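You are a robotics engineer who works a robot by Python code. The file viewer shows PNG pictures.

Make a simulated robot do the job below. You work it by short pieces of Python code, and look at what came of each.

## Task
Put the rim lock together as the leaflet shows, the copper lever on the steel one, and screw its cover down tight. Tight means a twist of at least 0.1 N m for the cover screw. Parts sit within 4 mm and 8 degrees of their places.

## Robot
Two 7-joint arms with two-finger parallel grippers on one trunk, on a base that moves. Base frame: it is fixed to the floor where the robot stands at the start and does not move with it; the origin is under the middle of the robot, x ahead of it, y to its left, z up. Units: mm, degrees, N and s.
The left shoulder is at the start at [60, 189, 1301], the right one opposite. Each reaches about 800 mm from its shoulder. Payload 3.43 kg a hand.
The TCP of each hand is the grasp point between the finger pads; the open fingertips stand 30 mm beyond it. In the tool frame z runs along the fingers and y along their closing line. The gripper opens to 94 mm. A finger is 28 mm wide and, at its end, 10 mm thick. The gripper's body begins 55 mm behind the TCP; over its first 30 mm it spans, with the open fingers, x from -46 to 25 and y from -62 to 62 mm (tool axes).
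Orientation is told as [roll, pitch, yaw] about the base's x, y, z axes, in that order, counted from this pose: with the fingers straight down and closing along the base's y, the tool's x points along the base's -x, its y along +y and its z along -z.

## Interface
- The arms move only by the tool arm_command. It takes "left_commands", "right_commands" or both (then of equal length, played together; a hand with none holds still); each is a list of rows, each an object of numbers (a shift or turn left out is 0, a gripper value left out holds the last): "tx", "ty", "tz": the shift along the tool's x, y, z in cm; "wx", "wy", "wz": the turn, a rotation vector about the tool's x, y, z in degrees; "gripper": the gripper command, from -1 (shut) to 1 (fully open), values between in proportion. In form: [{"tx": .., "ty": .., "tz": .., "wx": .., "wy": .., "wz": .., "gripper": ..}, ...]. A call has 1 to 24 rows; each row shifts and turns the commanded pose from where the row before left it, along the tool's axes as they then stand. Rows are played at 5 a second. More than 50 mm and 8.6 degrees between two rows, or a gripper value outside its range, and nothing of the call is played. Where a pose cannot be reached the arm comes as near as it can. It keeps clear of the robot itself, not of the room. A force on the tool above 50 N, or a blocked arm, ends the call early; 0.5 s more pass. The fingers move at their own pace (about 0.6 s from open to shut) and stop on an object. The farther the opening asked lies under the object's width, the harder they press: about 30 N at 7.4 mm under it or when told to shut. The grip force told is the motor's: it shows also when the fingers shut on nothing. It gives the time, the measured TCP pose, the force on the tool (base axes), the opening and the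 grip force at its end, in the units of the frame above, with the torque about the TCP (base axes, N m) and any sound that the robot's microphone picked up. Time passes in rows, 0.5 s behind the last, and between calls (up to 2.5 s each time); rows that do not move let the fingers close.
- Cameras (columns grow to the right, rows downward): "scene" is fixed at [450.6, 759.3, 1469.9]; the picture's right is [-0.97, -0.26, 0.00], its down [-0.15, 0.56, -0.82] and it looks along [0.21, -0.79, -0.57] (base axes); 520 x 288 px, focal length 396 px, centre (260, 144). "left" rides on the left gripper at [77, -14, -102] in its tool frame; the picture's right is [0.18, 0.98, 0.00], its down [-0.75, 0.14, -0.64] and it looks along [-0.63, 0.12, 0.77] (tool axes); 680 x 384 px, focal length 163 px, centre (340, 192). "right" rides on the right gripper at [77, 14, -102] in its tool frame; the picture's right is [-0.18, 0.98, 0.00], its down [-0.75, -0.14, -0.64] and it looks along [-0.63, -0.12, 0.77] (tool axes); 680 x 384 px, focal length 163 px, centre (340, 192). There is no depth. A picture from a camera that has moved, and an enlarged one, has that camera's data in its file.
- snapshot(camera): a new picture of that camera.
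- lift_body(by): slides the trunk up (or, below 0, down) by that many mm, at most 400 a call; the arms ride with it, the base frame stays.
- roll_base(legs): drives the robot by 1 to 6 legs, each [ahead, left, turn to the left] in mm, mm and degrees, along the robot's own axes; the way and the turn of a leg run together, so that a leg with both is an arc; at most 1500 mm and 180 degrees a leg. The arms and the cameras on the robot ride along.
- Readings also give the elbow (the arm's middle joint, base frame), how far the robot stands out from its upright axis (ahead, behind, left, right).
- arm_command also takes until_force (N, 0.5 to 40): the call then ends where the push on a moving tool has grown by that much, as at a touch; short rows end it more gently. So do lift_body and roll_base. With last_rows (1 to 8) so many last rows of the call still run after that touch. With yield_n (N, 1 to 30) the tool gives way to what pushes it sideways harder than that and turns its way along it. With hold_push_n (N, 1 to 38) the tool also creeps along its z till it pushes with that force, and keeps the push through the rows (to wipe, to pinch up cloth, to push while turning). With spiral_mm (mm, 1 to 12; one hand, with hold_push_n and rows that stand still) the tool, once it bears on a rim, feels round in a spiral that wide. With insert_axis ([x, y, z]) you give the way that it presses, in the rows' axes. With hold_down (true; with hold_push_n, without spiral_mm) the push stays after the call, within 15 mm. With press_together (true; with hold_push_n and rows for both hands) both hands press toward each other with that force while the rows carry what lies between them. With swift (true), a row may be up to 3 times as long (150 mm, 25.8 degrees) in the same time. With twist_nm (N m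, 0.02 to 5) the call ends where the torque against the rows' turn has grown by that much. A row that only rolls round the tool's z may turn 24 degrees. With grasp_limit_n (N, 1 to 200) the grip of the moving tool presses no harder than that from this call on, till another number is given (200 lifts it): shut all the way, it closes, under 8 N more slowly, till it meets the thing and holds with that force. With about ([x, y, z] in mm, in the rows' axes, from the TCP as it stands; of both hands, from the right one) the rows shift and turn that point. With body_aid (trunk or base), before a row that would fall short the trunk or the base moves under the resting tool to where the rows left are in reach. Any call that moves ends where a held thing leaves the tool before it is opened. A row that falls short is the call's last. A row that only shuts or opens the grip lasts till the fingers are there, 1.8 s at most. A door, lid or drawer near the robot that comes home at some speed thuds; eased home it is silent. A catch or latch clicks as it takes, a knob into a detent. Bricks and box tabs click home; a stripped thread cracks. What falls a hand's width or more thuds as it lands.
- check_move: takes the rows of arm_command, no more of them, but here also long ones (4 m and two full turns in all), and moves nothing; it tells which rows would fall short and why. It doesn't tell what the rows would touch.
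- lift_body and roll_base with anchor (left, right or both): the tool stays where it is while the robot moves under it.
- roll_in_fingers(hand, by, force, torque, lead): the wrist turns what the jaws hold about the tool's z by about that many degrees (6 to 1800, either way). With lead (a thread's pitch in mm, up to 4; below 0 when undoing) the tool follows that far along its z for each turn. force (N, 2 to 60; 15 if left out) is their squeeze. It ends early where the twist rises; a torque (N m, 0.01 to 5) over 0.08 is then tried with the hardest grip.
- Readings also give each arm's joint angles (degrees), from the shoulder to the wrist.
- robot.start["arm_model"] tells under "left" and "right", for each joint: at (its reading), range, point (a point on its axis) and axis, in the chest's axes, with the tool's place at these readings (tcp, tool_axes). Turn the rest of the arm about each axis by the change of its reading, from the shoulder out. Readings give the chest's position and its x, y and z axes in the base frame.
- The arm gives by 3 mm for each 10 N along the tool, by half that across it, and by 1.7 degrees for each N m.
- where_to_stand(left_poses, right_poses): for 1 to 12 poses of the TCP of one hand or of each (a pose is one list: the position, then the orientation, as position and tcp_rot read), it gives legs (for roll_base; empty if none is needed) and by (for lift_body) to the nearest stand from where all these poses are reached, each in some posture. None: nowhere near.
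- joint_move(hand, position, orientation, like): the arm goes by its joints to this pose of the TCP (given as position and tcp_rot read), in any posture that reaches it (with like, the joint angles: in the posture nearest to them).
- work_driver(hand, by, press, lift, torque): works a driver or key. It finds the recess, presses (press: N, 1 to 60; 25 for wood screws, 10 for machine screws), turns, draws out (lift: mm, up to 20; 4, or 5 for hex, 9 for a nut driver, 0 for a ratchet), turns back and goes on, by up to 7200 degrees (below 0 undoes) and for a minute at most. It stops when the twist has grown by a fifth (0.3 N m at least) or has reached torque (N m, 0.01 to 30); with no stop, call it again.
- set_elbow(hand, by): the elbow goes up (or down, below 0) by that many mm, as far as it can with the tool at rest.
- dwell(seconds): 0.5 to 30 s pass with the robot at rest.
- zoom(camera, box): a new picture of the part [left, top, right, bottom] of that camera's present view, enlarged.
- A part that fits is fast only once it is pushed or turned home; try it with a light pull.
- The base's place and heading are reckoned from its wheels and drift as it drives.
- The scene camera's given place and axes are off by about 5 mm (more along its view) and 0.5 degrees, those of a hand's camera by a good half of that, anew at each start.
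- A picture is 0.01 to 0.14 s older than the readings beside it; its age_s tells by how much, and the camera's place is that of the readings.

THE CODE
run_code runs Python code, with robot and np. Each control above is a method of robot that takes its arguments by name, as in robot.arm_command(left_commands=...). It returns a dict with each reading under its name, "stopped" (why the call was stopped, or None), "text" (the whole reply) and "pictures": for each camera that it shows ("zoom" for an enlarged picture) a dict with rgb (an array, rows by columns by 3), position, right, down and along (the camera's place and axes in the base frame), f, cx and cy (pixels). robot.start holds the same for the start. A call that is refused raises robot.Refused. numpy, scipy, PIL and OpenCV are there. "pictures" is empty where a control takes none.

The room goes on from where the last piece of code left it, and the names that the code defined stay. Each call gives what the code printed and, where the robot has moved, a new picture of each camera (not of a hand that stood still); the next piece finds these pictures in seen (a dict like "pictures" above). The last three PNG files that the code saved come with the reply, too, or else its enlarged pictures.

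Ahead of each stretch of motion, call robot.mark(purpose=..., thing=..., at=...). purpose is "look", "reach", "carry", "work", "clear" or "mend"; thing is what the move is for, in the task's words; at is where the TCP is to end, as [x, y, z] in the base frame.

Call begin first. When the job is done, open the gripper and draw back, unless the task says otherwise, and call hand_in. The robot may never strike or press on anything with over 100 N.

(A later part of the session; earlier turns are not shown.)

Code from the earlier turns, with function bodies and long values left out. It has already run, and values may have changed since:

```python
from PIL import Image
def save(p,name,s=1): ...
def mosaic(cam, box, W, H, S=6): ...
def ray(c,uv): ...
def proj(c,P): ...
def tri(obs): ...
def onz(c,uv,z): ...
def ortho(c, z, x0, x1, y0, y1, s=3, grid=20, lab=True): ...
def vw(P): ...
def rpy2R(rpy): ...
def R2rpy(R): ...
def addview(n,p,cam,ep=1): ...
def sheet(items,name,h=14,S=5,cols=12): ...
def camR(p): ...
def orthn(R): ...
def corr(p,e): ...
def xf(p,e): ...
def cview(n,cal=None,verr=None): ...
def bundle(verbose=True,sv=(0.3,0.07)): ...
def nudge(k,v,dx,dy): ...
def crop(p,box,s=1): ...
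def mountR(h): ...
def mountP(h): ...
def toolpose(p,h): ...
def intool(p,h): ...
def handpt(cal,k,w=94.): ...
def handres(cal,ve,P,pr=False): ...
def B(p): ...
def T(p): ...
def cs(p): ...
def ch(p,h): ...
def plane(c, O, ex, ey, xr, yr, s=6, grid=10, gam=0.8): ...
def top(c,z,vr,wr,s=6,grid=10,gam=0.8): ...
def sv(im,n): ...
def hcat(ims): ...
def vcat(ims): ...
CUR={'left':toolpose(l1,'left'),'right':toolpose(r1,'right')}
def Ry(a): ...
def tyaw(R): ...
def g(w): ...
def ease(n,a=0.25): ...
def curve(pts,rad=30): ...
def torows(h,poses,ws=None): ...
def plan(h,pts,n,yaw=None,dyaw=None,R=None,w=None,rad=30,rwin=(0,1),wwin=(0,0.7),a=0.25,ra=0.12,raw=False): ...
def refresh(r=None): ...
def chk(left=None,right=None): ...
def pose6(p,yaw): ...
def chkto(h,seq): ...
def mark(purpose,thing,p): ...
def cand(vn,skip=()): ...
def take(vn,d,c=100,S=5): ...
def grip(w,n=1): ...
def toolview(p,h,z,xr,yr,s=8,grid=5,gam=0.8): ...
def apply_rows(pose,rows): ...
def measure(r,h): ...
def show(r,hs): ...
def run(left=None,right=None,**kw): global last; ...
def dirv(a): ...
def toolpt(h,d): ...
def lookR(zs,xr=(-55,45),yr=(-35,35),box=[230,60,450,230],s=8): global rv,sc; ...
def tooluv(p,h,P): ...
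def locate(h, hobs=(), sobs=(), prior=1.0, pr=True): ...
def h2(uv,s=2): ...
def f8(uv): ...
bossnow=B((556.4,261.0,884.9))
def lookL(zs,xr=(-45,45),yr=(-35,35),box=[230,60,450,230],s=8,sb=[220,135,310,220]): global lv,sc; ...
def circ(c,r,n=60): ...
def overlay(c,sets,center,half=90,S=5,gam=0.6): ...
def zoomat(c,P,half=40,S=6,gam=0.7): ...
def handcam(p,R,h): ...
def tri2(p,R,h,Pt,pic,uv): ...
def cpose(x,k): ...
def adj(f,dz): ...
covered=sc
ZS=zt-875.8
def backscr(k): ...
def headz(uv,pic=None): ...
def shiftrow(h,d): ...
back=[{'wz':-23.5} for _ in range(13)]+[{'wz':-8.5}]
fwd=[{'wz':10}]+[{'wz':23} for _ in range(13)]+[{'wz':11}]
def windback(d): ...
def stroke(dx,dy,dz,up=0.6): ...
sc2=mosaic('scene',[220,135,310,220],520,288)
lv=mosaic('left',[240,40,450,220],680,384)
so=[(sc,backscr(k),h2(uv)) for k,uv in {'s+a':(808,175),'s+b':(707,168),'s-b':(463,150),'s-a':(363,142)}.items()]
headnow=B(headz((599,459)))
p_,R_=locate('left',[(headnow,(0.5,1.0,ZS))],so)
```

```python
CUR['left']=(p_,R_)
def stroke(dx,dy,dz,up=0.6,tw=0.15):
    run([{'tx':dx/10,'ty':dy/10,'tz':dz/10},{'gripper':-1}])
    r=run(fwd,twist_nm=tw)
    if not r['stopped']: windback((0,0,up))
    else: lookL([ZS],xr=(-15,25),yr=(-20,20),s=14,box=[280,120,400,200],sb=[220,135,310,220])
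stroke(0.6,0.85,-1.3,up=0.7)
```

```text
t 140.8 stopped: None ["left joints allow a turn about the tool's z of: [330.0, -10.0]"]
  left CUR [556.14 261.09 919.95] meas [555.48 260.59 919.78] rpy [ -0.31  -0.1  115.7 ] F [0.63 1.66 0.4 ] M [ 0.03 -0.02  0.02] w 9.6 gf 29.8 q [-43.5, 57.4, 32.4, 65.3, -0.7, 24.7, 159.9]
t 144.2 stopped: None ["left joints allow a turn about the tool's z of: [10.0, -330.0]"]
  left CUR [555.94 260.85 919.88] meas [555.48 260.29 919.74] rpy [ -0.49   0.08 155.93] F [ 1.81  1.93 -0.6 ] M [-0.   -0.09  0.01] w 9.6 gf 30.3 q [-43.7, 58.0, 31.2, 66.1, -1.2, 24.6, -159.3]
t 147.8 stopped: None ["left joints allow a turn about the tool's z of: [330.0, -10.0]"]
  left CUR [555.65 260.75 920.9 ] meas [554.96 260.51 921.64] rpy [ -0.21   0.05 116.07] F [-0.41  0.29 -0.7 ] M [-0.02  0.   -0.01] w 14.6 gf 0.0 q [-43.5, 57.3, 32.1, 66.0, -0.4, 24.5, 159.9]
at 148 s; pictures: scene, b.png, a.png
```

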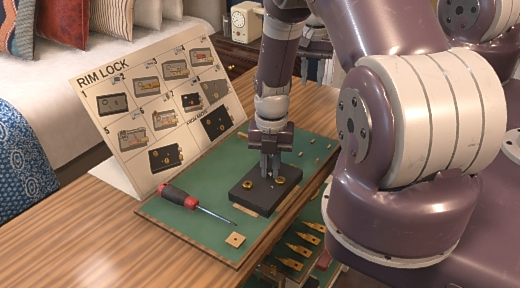

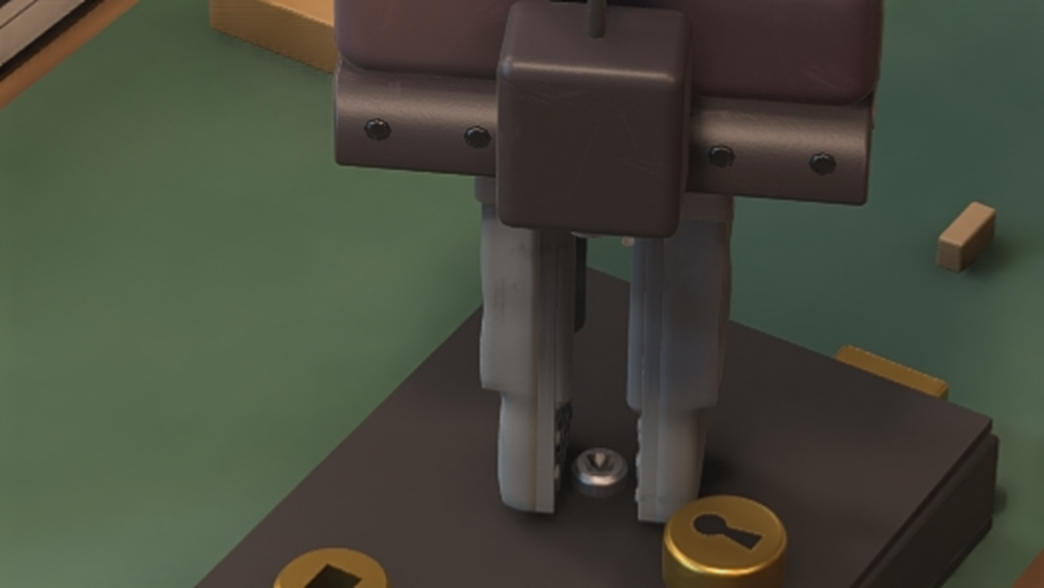

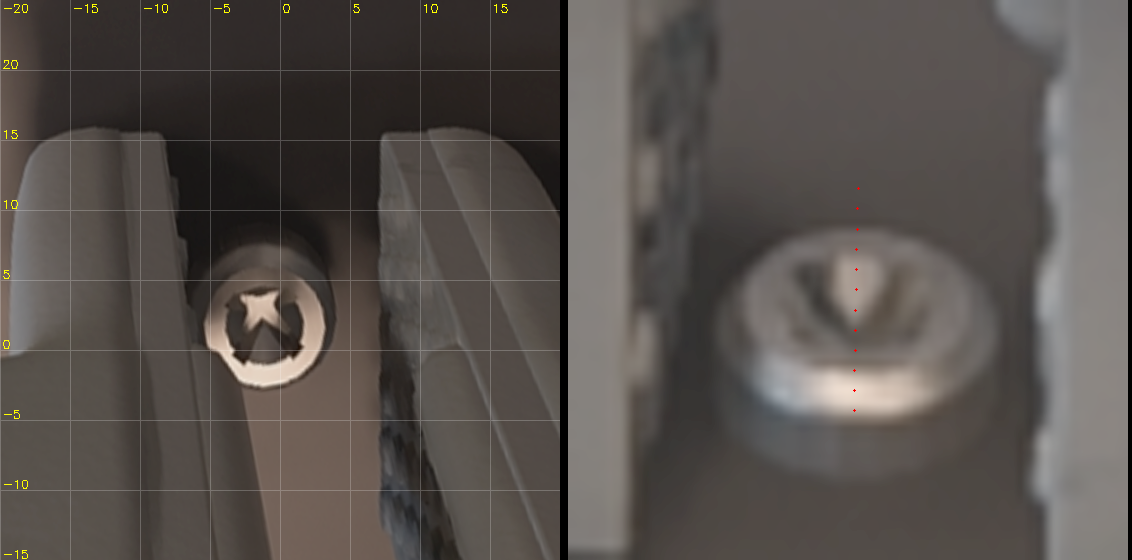

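```python
sc2=mosaic('scene',[220,135,310,220],520,288)
so=[(sc,backscr(k),h2(uv)) for k,uv in {'s+a':(822,163),'s+b':(721,156),'s-b':(477,137),'s-a':(377,129)}.items()]
headnow=B(headz((600,462.5)));print(T(headnow))
p_,R_=locate('left',[(headnow,(1.6,-1.1,ZS))],so)
def coverview(sc2):
    c=cs(sc2);ims=[]
    for v,w in[(603.4,358.6),(500.2,358.6),(500.2,203.4),(529.9,295)]:
        ims.append(top(c,887.0,(v-12,v+12),(w-12,w+12),16,2,0.5))
    return hcat(ims)
sv(vcat([coverview(covered),coverview(sc2)]),'a.png');save(sc2,'b.png',2)
```

```text
[556.25 260.91 892.25]
located [555.43 260.65 920.91] [ -0.2    0.05 116.06] res [ 0.3  0.   0.1  0.   0.1 -0.3  0.  -0.   0.2  0.2]
at 148 s; pictures: a.png, b.png
```

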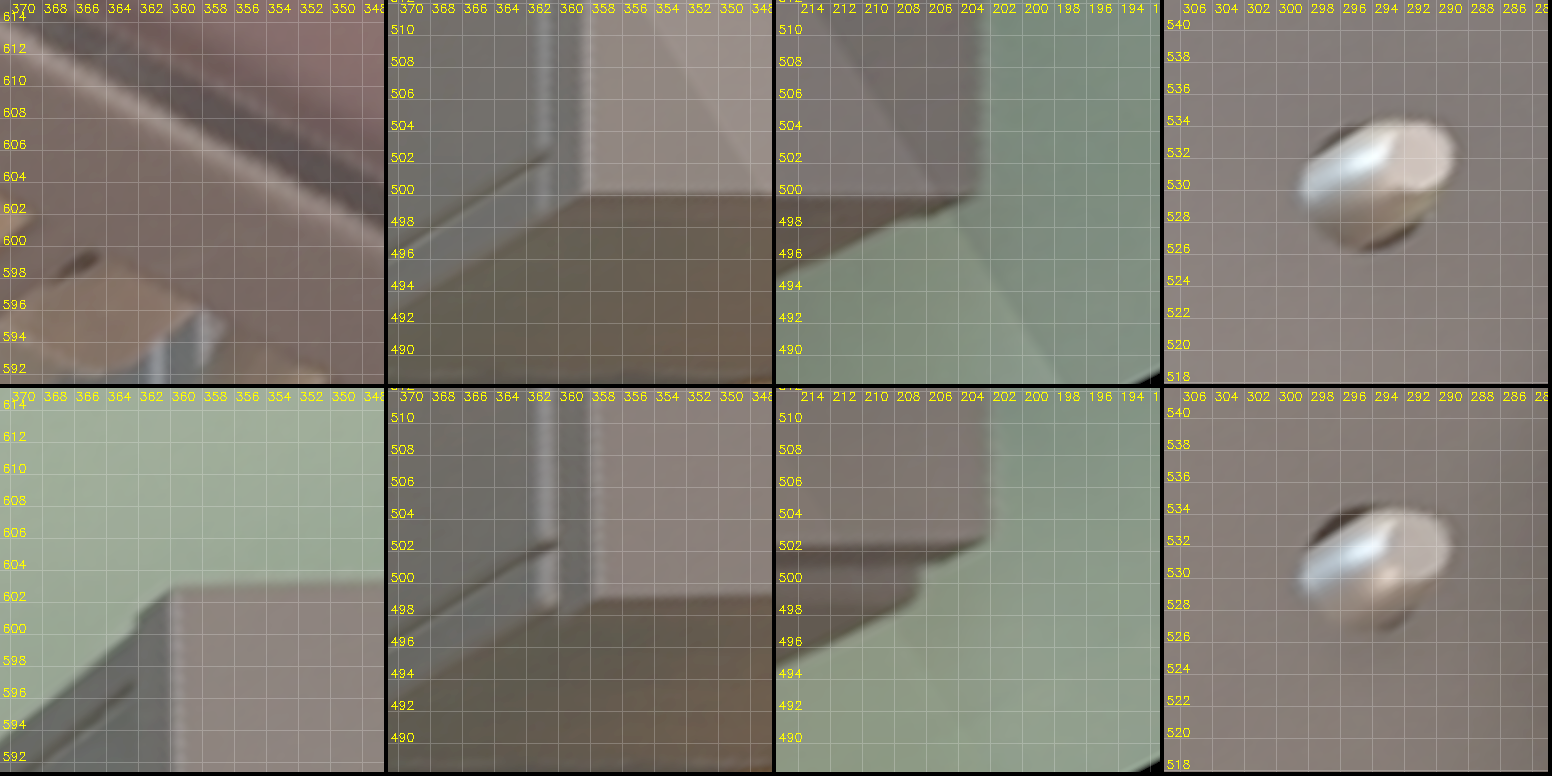

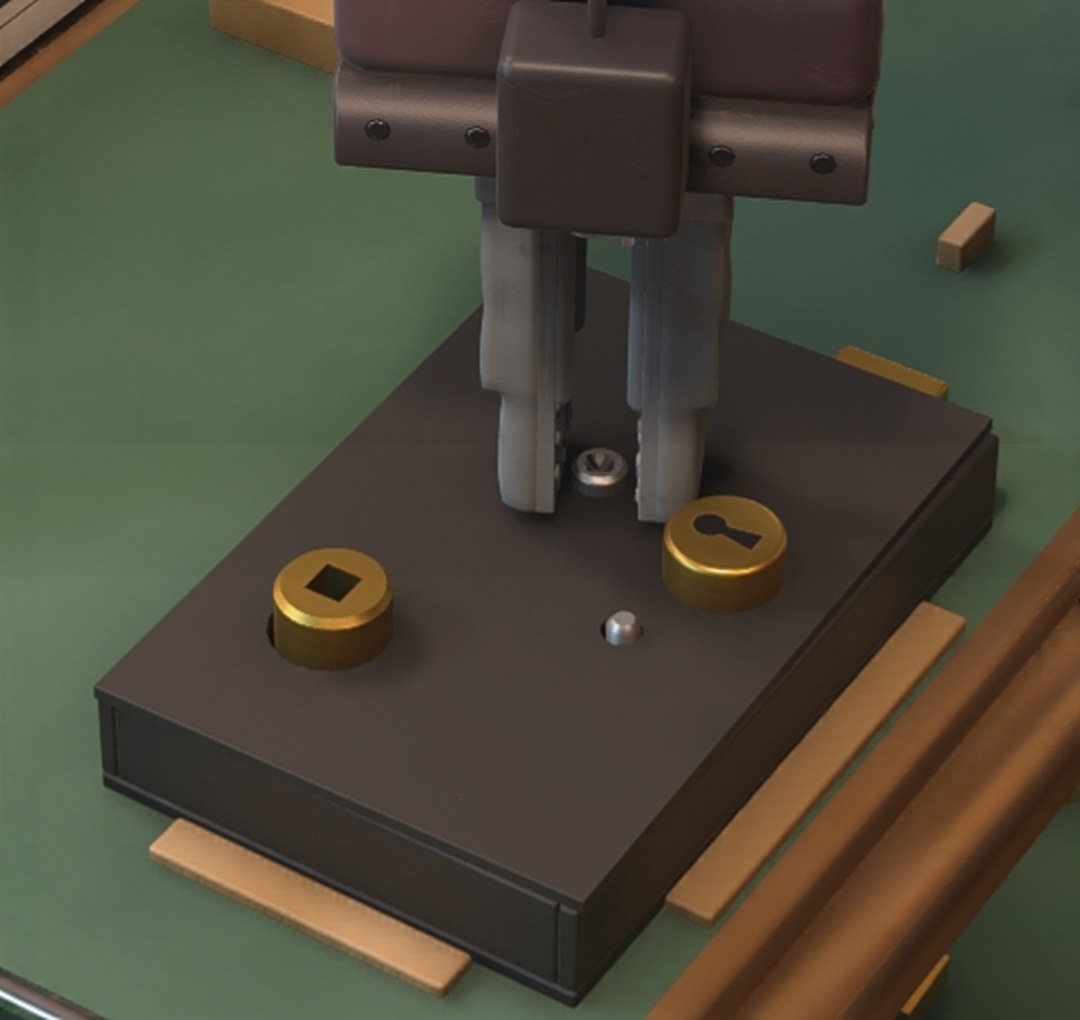

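```python
CUR['left']=(p_,R_)
mark('mend','cover',(556.3,260.9,919))
y0=tyaw(R_)
poses=[(B((557.1,261.3,919.3)),Ry(y0)),(B((557.3,261.4,917.3)),Ry(y0)),(B((557.3,261.4,915.8)),Ry(y0)),
 (B((556.45,261.1,915.8)),Ry(y0-0.8)),(B((555.6,260.8,915.8)),Ry(y0-1.6)),(B((555.6,260.8,917.5)),Ry(y0-1.6)),(B((556.2,260.9,919)),Ry(y0-1.6))]
run(torows('left',poses))
lookL([ZS],xr=(-15,25),yr=(-20,20),s=14,box=[280,120,400,200])
sv(coverview(sc),'c.png')
```

```text
t 149.5 stopped: None ["left joints allow a turn about the tool's z of: [330.0, -10.0]"]
  left CUR [556.3  260.55 919.17] meas [556.55 259.73 919.57] rpy [  0.03  -0.03 114.21] F [-0.28 -1.13  0.2 ] M [-0.04 -0.02  0.02] w 14.7 gf 0.0 q [-43.4, 58.0, 31.8, 65.4, -0.1, 24.8, 157.6]
at 150 s; pictures: scene, a.png, b.png, c.png
```

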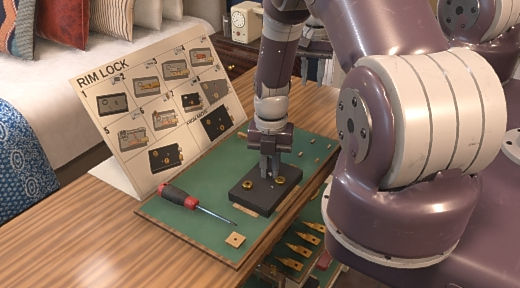

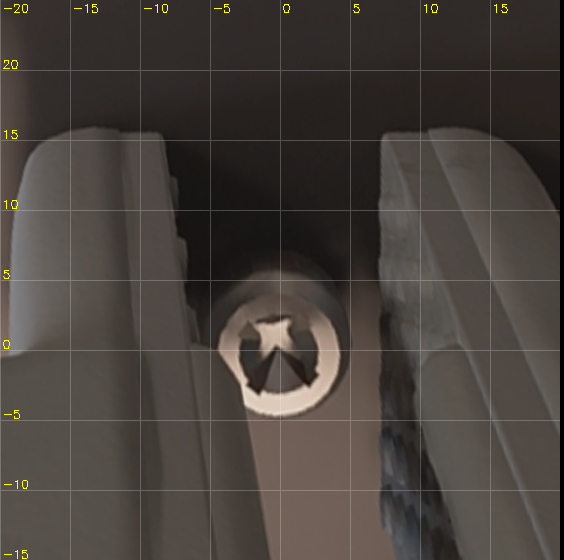

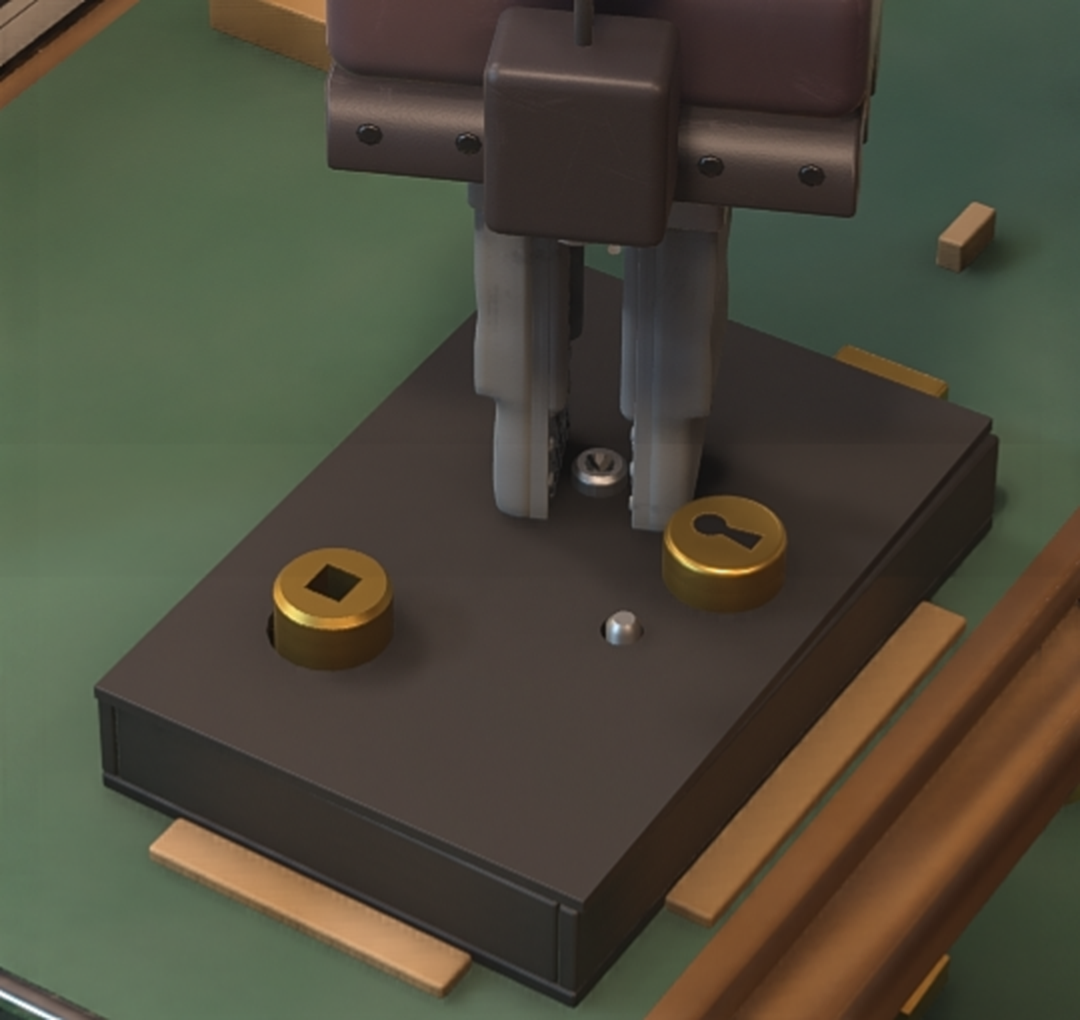

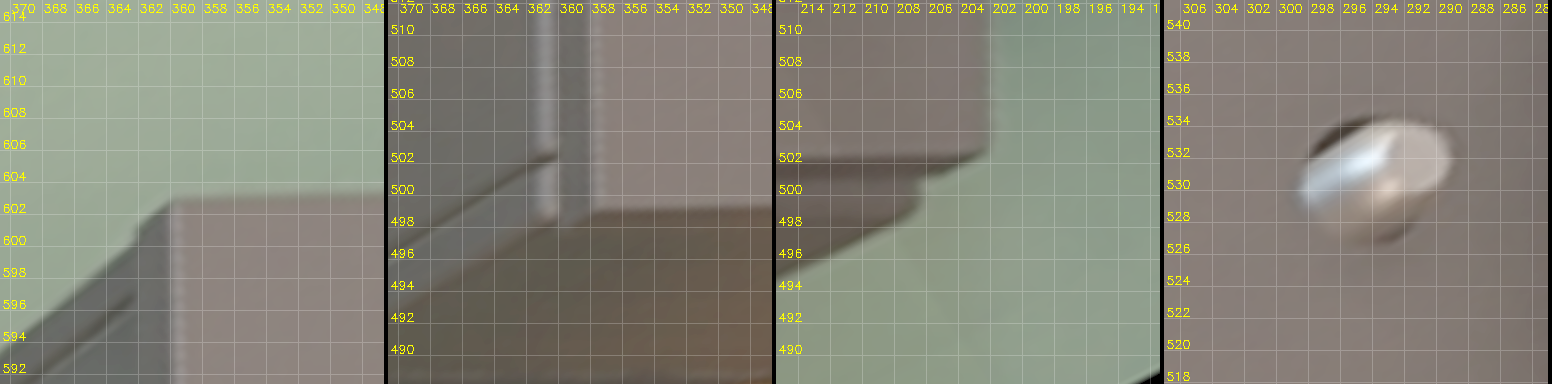

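```python
mark('work','cover screw',(556.3,260.9,918))
run([{'tx':-0.06,'ty':0,'tz':0.02},{'gripper':-1}],grasp_limit_n=15)
r=run([{'wz':10}]+[{'wz':22} for _ in range(8)]+[{'wz':15} for _ in range(9)],twist_nm=0.08)
print(r['text'])
lookL([ZS],xr=(-15,25),yr=(-20,20),s=14,box=[280,120,400,200])
```

```text
t 150.2 stopped: None ["left joints allow a turn about the tool's z of: [330.0, -10.0]"]
  left CUR [556.23 260.65 919.18] meas [556.65 259.61 919.67] rpy [  0.08  -0.09 114.2 ] F [-0.34 -2.62 -0.2 ] M [-0.02  0.   -0.01] w 10.1 gf 14.3 q [-43.3, 58.0, 31.7, 65.4, 0.0, 24.9, 157.5]
t 156.2 stopped: None ["left joints allow a turn about the tool's z of: [0.0, -330.0]"]
  left CUR [556.28 260.63 919.06] meas [556.4  260.6  918.79] rpy [ -0.06  -0.07 153.11] F [-0.62 -1.03  2.8 ] M [-0.04 -0.02  0.05] w 10.0 gf 13.2 q [-43.3, 58.1, 31.7, 65.4, 0.1, 24.8, -163.6]
time_s: 156.2
left_position: [608.7, 83.6, 918.9]
left_tcp_rot: [0.0, -0.1, 135.8]
left_force: [-0.9, -0.8, 2.8]
left_moment: [-0.04, -0.01, 0.05]
left_width: 10.0
left_grip_force: 13.2
left_joint angles: [-43.3, 58.1, 31.7, 65.4, 0.1, 24.8, -163.6]
left_elbow: [536.5, 211.9, 1352.1]
right_position: [567.9, -198.0, 1018.9]
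right_tcp_rot: [-0.1, -0.1, -87.3]
right_force: [0.1, 0.7, -0.5]
right_moment: [0.01, -0.02, 0.0]
right_width: 30.1
right_grip_force: 0.0
right_joint angles: [29.3, 61.5, -13.4, 109.2, -0.6, 22.7, 41.2]
right_elbow: [472.9, -93.8, 1464.0]
left joints allow a turn about the tool's z of: [0.0, -330.0]
trunk travel left (down, up): [-878.0, 112.0]
robot x, y, heading: [276.8, 305.9, -17.2]
stands out: [481.0, 265.0, 279.0, 446.0]
chest position: [280.9, 301.5, 1305.5]
chest axes: [[0.9549, -0.2969, -0.0015], [0.2969, 0.9549, 0.0017], [0.001, -0.0021, 1.0]]
at 156 s; pictures: scene, left, a.png, b.png
```

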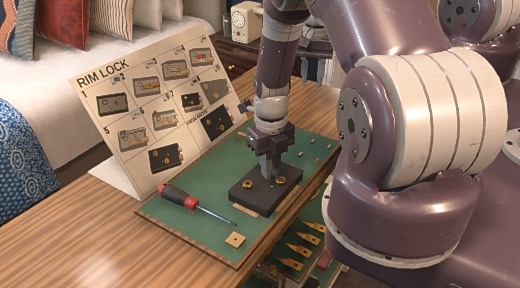

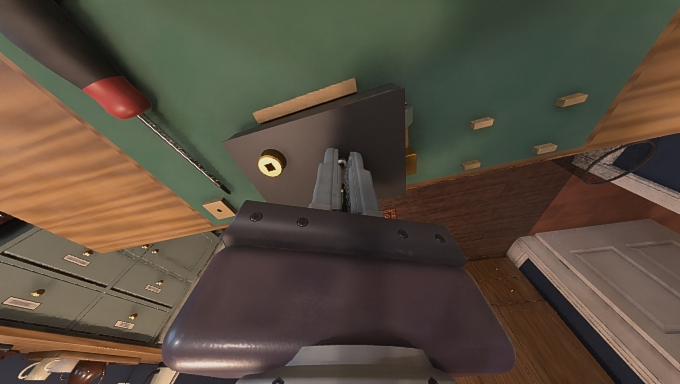

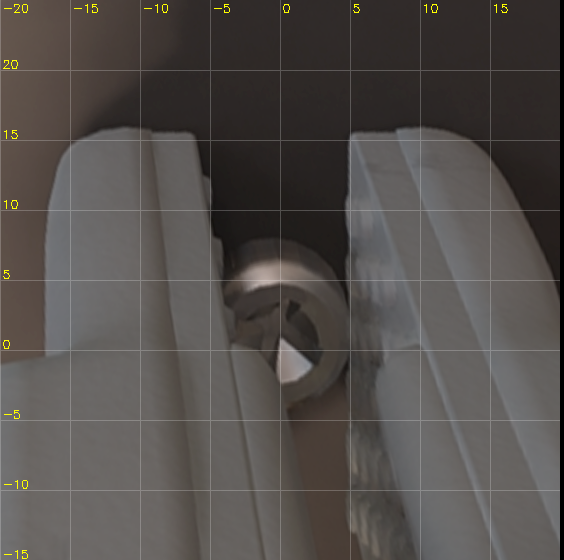

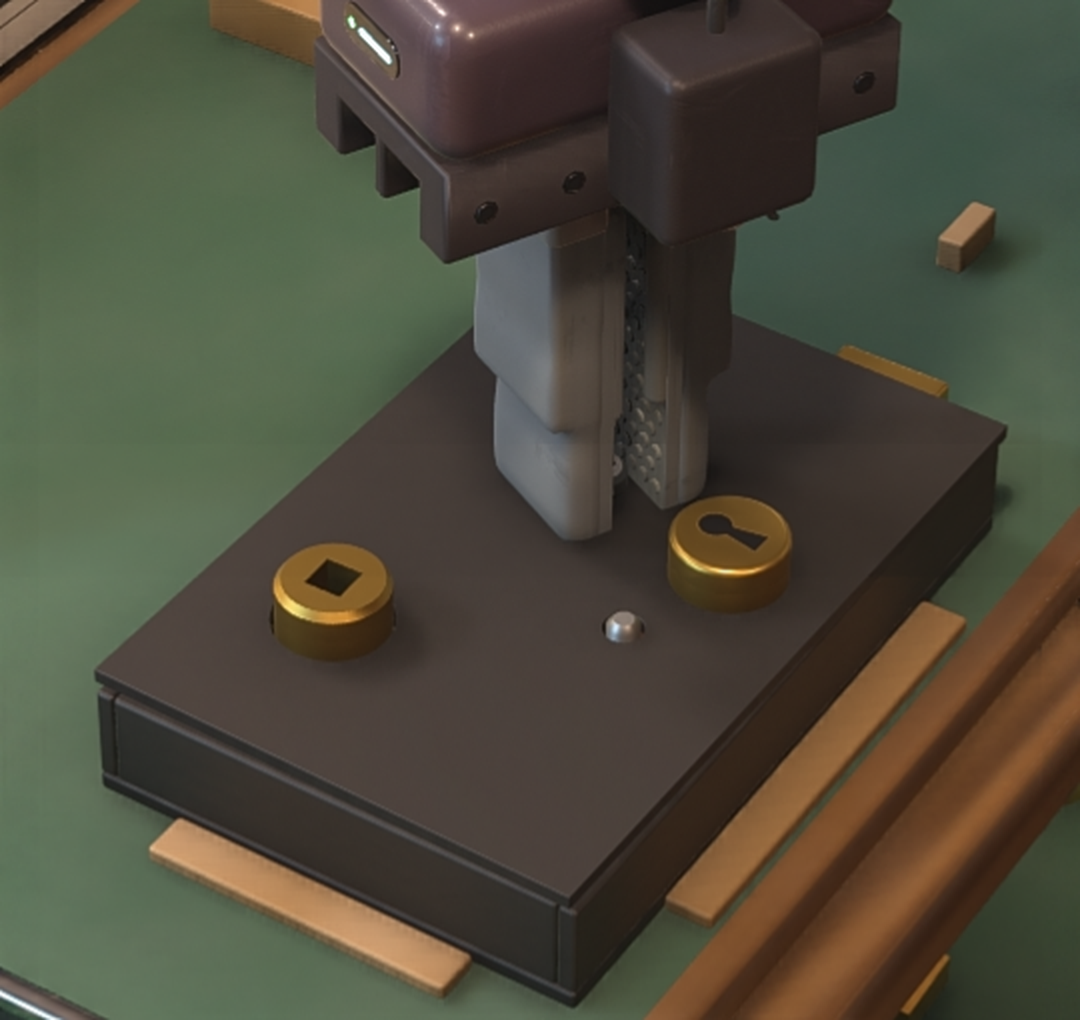

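```python
run([{'gripper':g(14.5),'tz':-0.05},dict(shiftrow('left',(-0.1,-0.1,1.8)),wz=-2),{'wz':-6}]+back)
lookL([ZS],xr=(-15,25),yr=(-20,20),s=14,box=[280,120,400,200])
a=np.array(Image.open('a.png'))
sv(hcat([a,overlay(cs(sc),[(np.array([[bossnow[0],bossnow[1],z] for z in range(887,899)]),(255,0,0))],bossnow+[0,0,8],28,10)]),'a.png')
sv(coverview(sc),'c.png')
```

```text
t 160.3 stopped: None ["left joints allow a turn about the tool's z of: [330.0, -10.0]"]
  left CUR [556.19 260.85 921.57] meas [556.2  261.6  922.04] rpy [  0.18  -0.1  115.43] F [-1.15 -0.36 -0.2 ] M [ 0.01  0.07 -0.02] w 15.0 gf 0.0 q [-43.2, 57.6, 31.6, 66.0, 0.4, 24.8, 158.2]
at 160 s; pictures: scene, left, b.png, a.png, c.png
```

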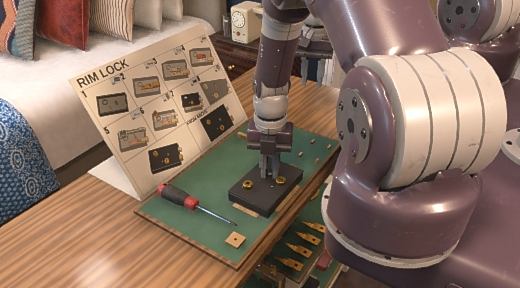

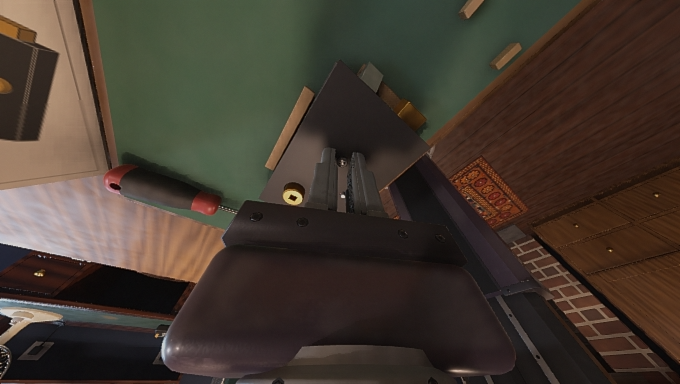

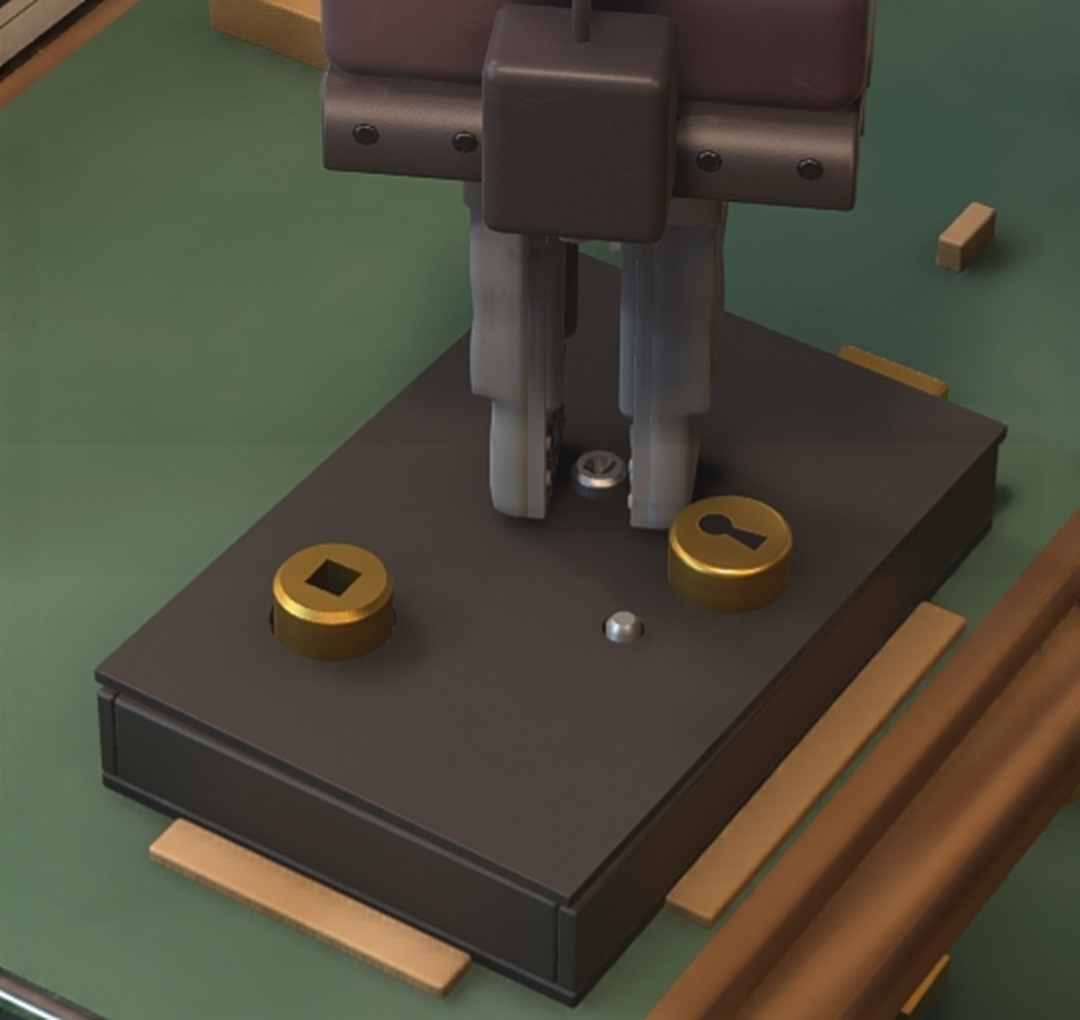

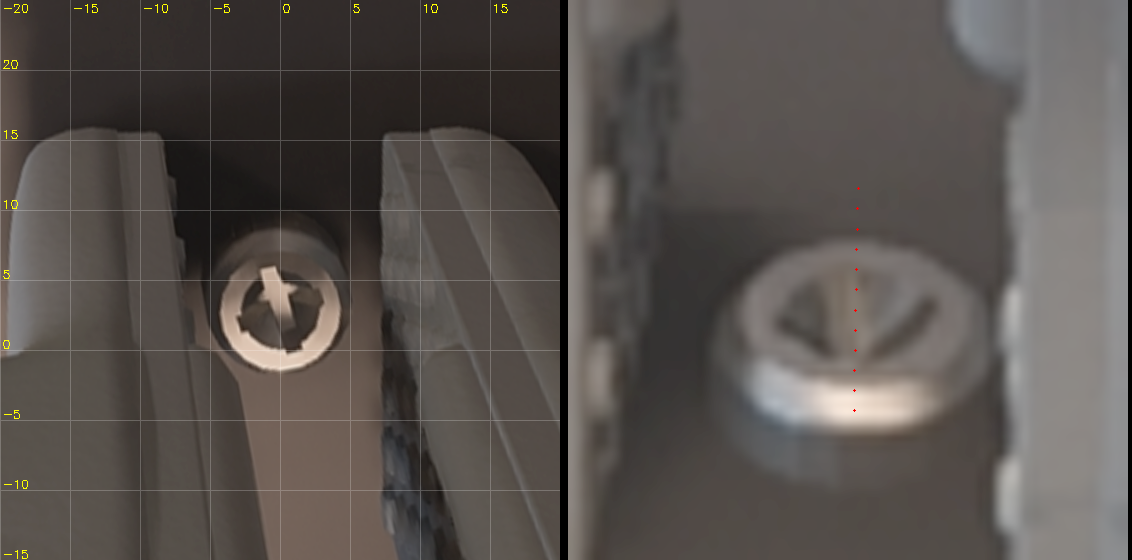

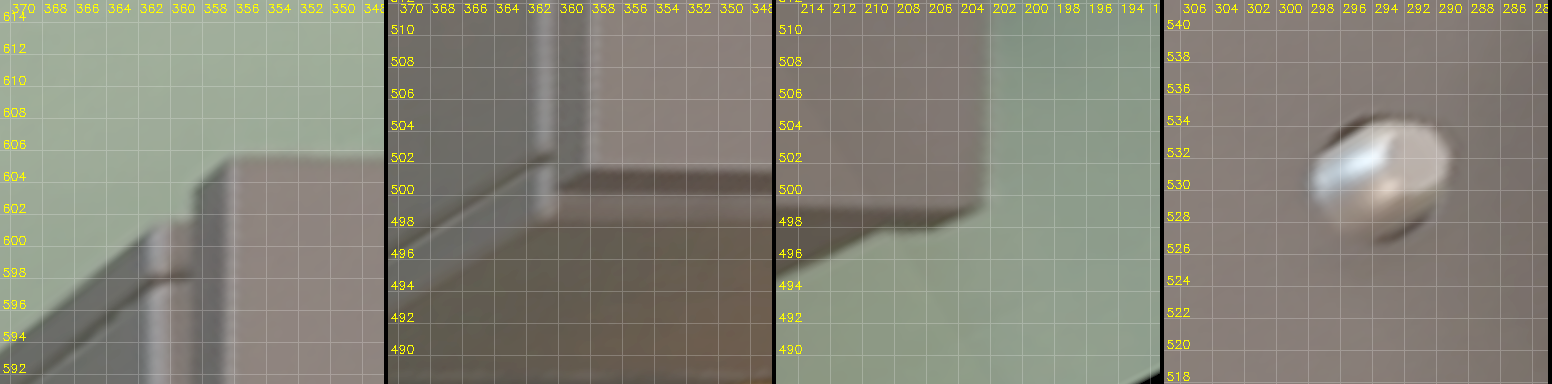

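```python
so=[(sc,backscr(k),h2(uv)) for k,uv in {'s+a':(810,168),'s+b':(709,160),'s-b':(465,142),'s-a':(365,133)}.items()]
headnow=B(headz((599,465)));print(T(headnow))
p_,R_=locate('left',[(headnow,(2.7,0.05,ZS))],so)
CUR['left']=(p_,R_);h_=T(headnow)
rows=torows('left',[(B((h_[0],h_[1],918.9)),Ry(115.5))])+[{'gripper':-1}]
print(rows)
run(rows,grasp_limit_n=200)
lookL([ZS],xr=(-15,25),yr=(-20,20),s=14,box=[280,120,400,200])
a0=np.array(Image.open('a.png'))
sv(hcat([a0,overlay(cs(sc),[],bossnow+[0,0,4],45,6)]),'a.png')
```

```text
[556.41 261.01 891.63]
located [556.3  262.21 920.35] [  0.16  -0.1  115.44] res [-0.3 -0.  -0.2 -0.2 -0.2 -0.1 -0.2 -0.5  0.2  0.2]
[{'tx': 0.11375633573429125, 'ty': 0.04114352635640841, 'tz': 0.1447076330463223, 'wx': 0.15928798362950042, 'wy': 0.0985005728669328, 'wz': -0.062240799624370756}, {'gripper': -1}]
t 160.9 stopped: None ["left joints allow a turn about the tool's z of: [330.0, -10.0]"]
  left CUR [556.31 260.67 919.4 ] meas [556.09 259.88 920.56] rpy [ -0.28  -0.29 115.35] F [-0.05  2.5   1.6 ] M [ 0.1  -0.04  0.  ] w 8.7 gf 29.8 q [-43.6, 58.1, 31.3, 65.5, -0.9, 25.2, 159.7]
at 161 s; pictures: scene, left, b.png, a.png
```

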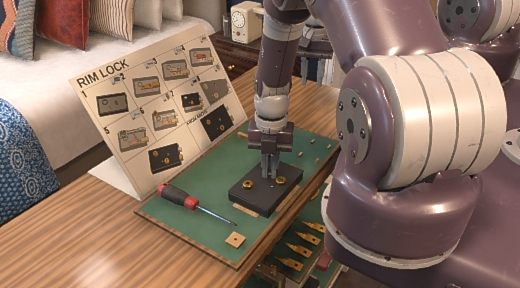

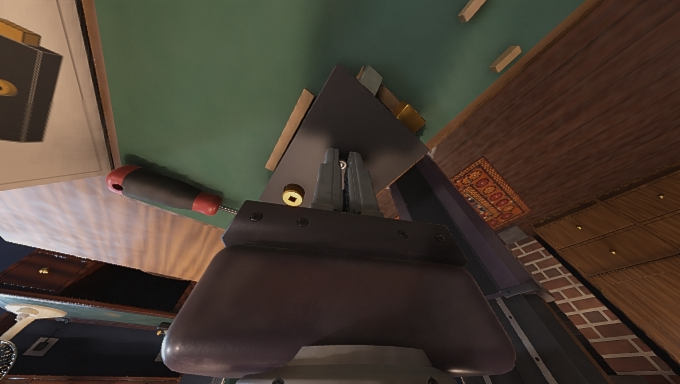

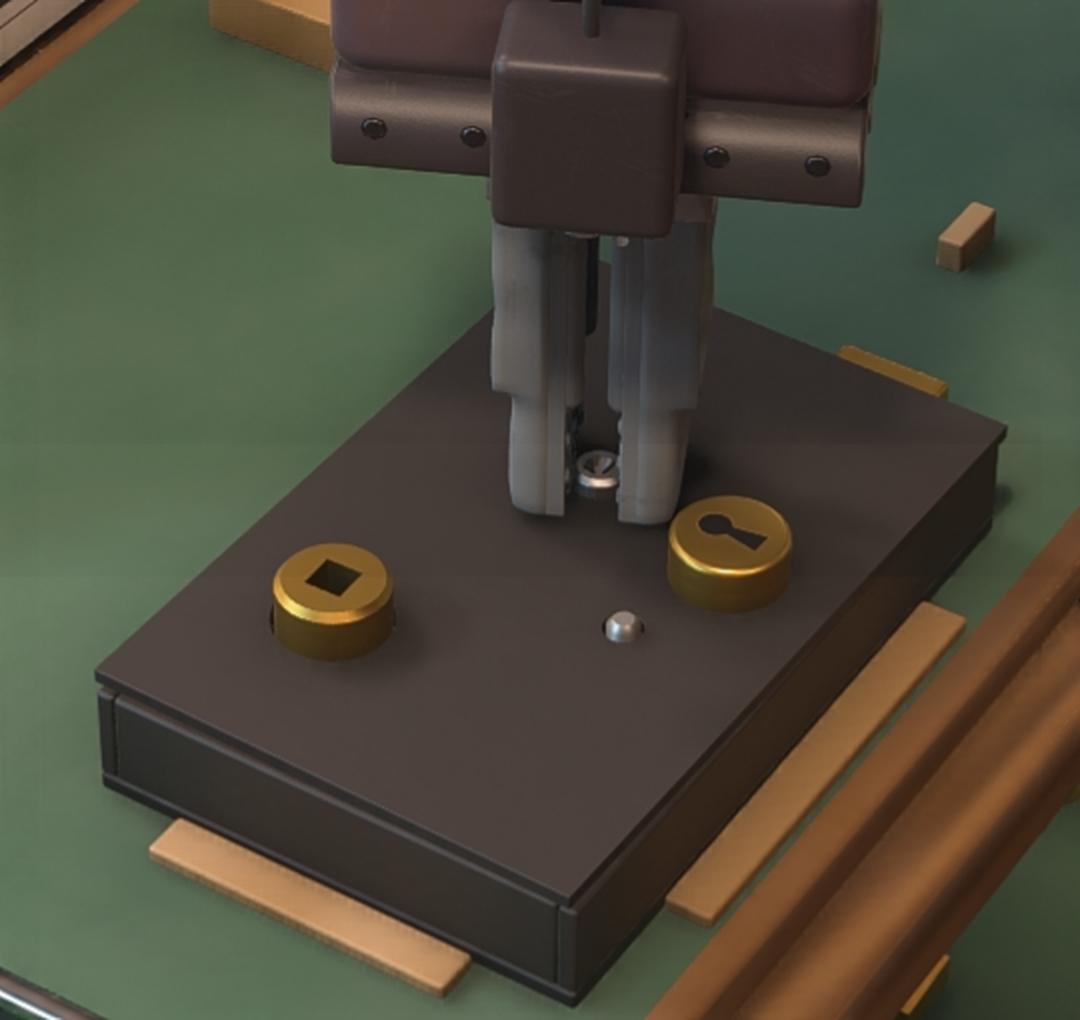

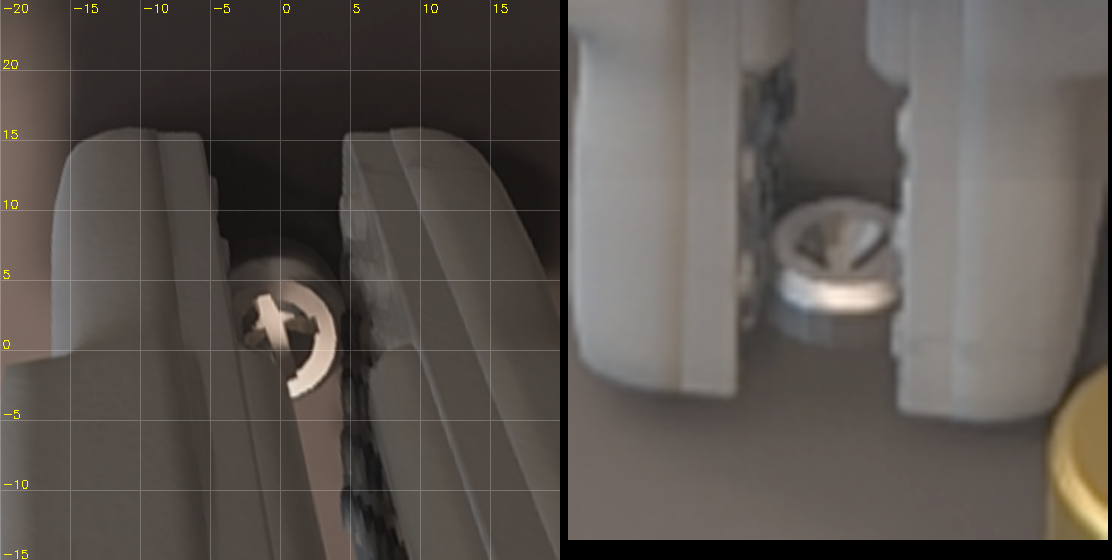

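```python
so=[(sc,backscr(k),h2(uv)) for k,uv in {'s+a':(817,165),'s+b':(716,157),'s-b':(473,136),'s-a':(373,127)}.items()]
p_,R_=locate('left',[(headnow,(0.8,-0.35,ZS))],so)
run([{'gripper':g(14)},{'tz':0.1,'tx':-0.05},{},{'gripper':-1}])
lookL([ZS],xr=(-15,25),yr=(-20,20),s=14,box=[280,120,400,200])
a0=np.array(Image.open('a.png'))
sv(hcat([a0,overlay(cs(sc),[],bossnow+[0,0,4],45,6)]),'a.png')
```

```text
located [556.46 260.35 919.87] [ -0.29  -0.29 115.35] res [-0.1 -0.  -0.2  0.  -0.  -0.2 -0.2  0.   0.2  0.4]
t 162.5 stopped: None ["left joints allow a turn about the tool's z of: [330.0, -10.0]"]
  left CUR [555.8  260.7  918.69] meas [555.1  259.73 919.36] rpy [ -0.35   0.08 115.27] F [ 0.73 -1.66  2.8 ] M [-0.01 -0.01 -0.03] w 9.7 gf 30.4 q [-43.6, 57.9, 31.7, 65.8, -0.7, 24.3, 159.6]
at 163 s; pictures: scene, b.png, a.png
```

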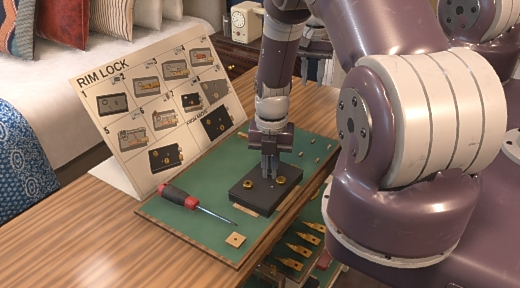

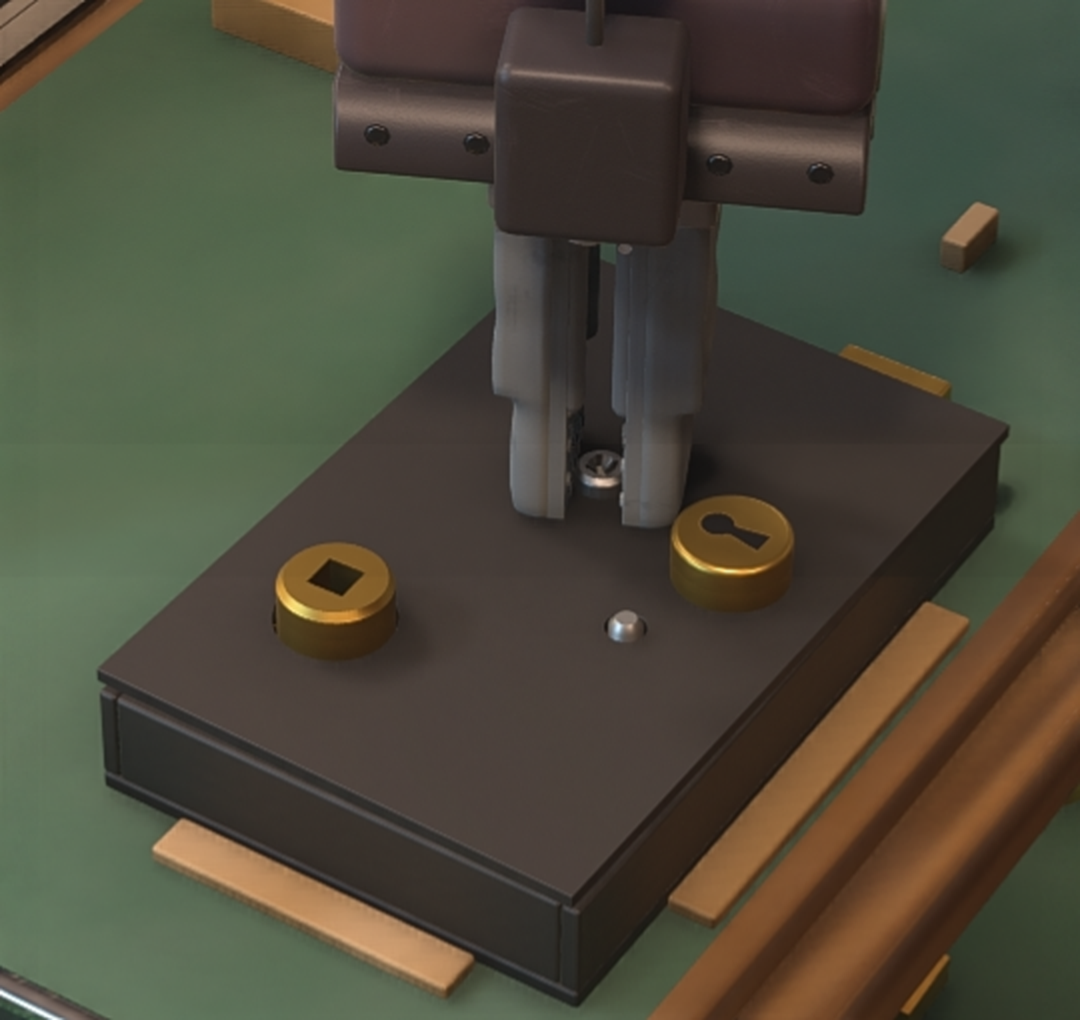

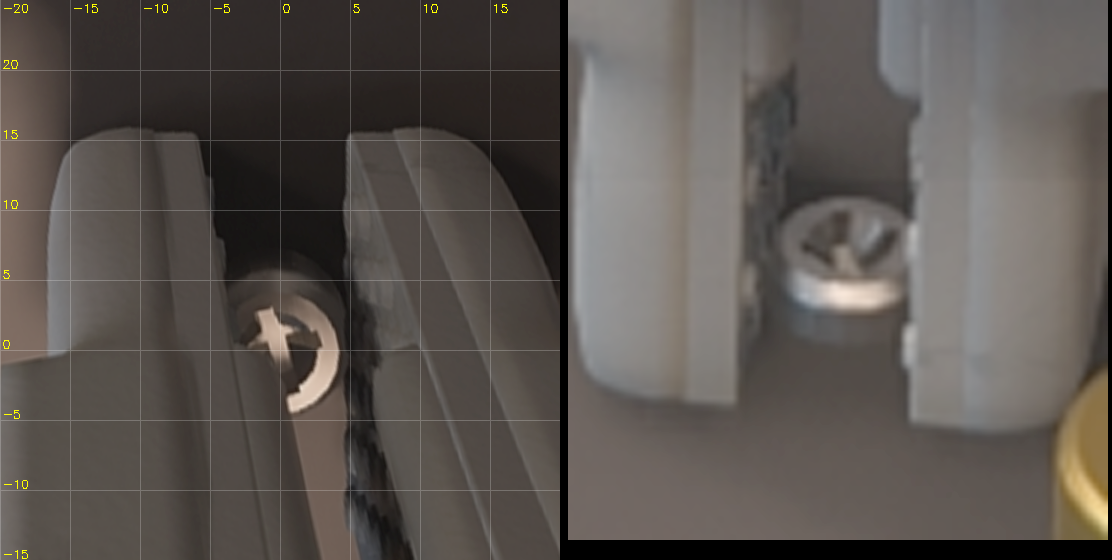

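```python
r=run([{'tz':-0.07,'wz':2}]+[{'wz':4} for _ in range(15)],twist_nm=0.2)
print(r['left_moment'])
lookL([ZS],xr=(-15,25),yr=(-20,20),s=14,box=[280,120,400,200])
sv(hcat([a0,np.array(Image.open('a.png'))]),'a.png')
```

```text
t 166.0 stopped: None ["left joints allow a turn about the tool's z of: [270.0, -70.0]"]
  left CUR [555.56 260.13 919.3 ] meas [554.99 258.8  919.1 ] rpy [ 0.18 -0.12 53.38] F [-0.73 -0.33 -0.4 ] M [0.02 0.02 0.09] w 9.7 gf 30.0 q [-43.6, 58.2, 31.3, 65.6, -0.4, 24.8, 97.3]
[0.02, 0.01, 0.09]
at 166 s; pictures: scene, left, b.png, a.png
```

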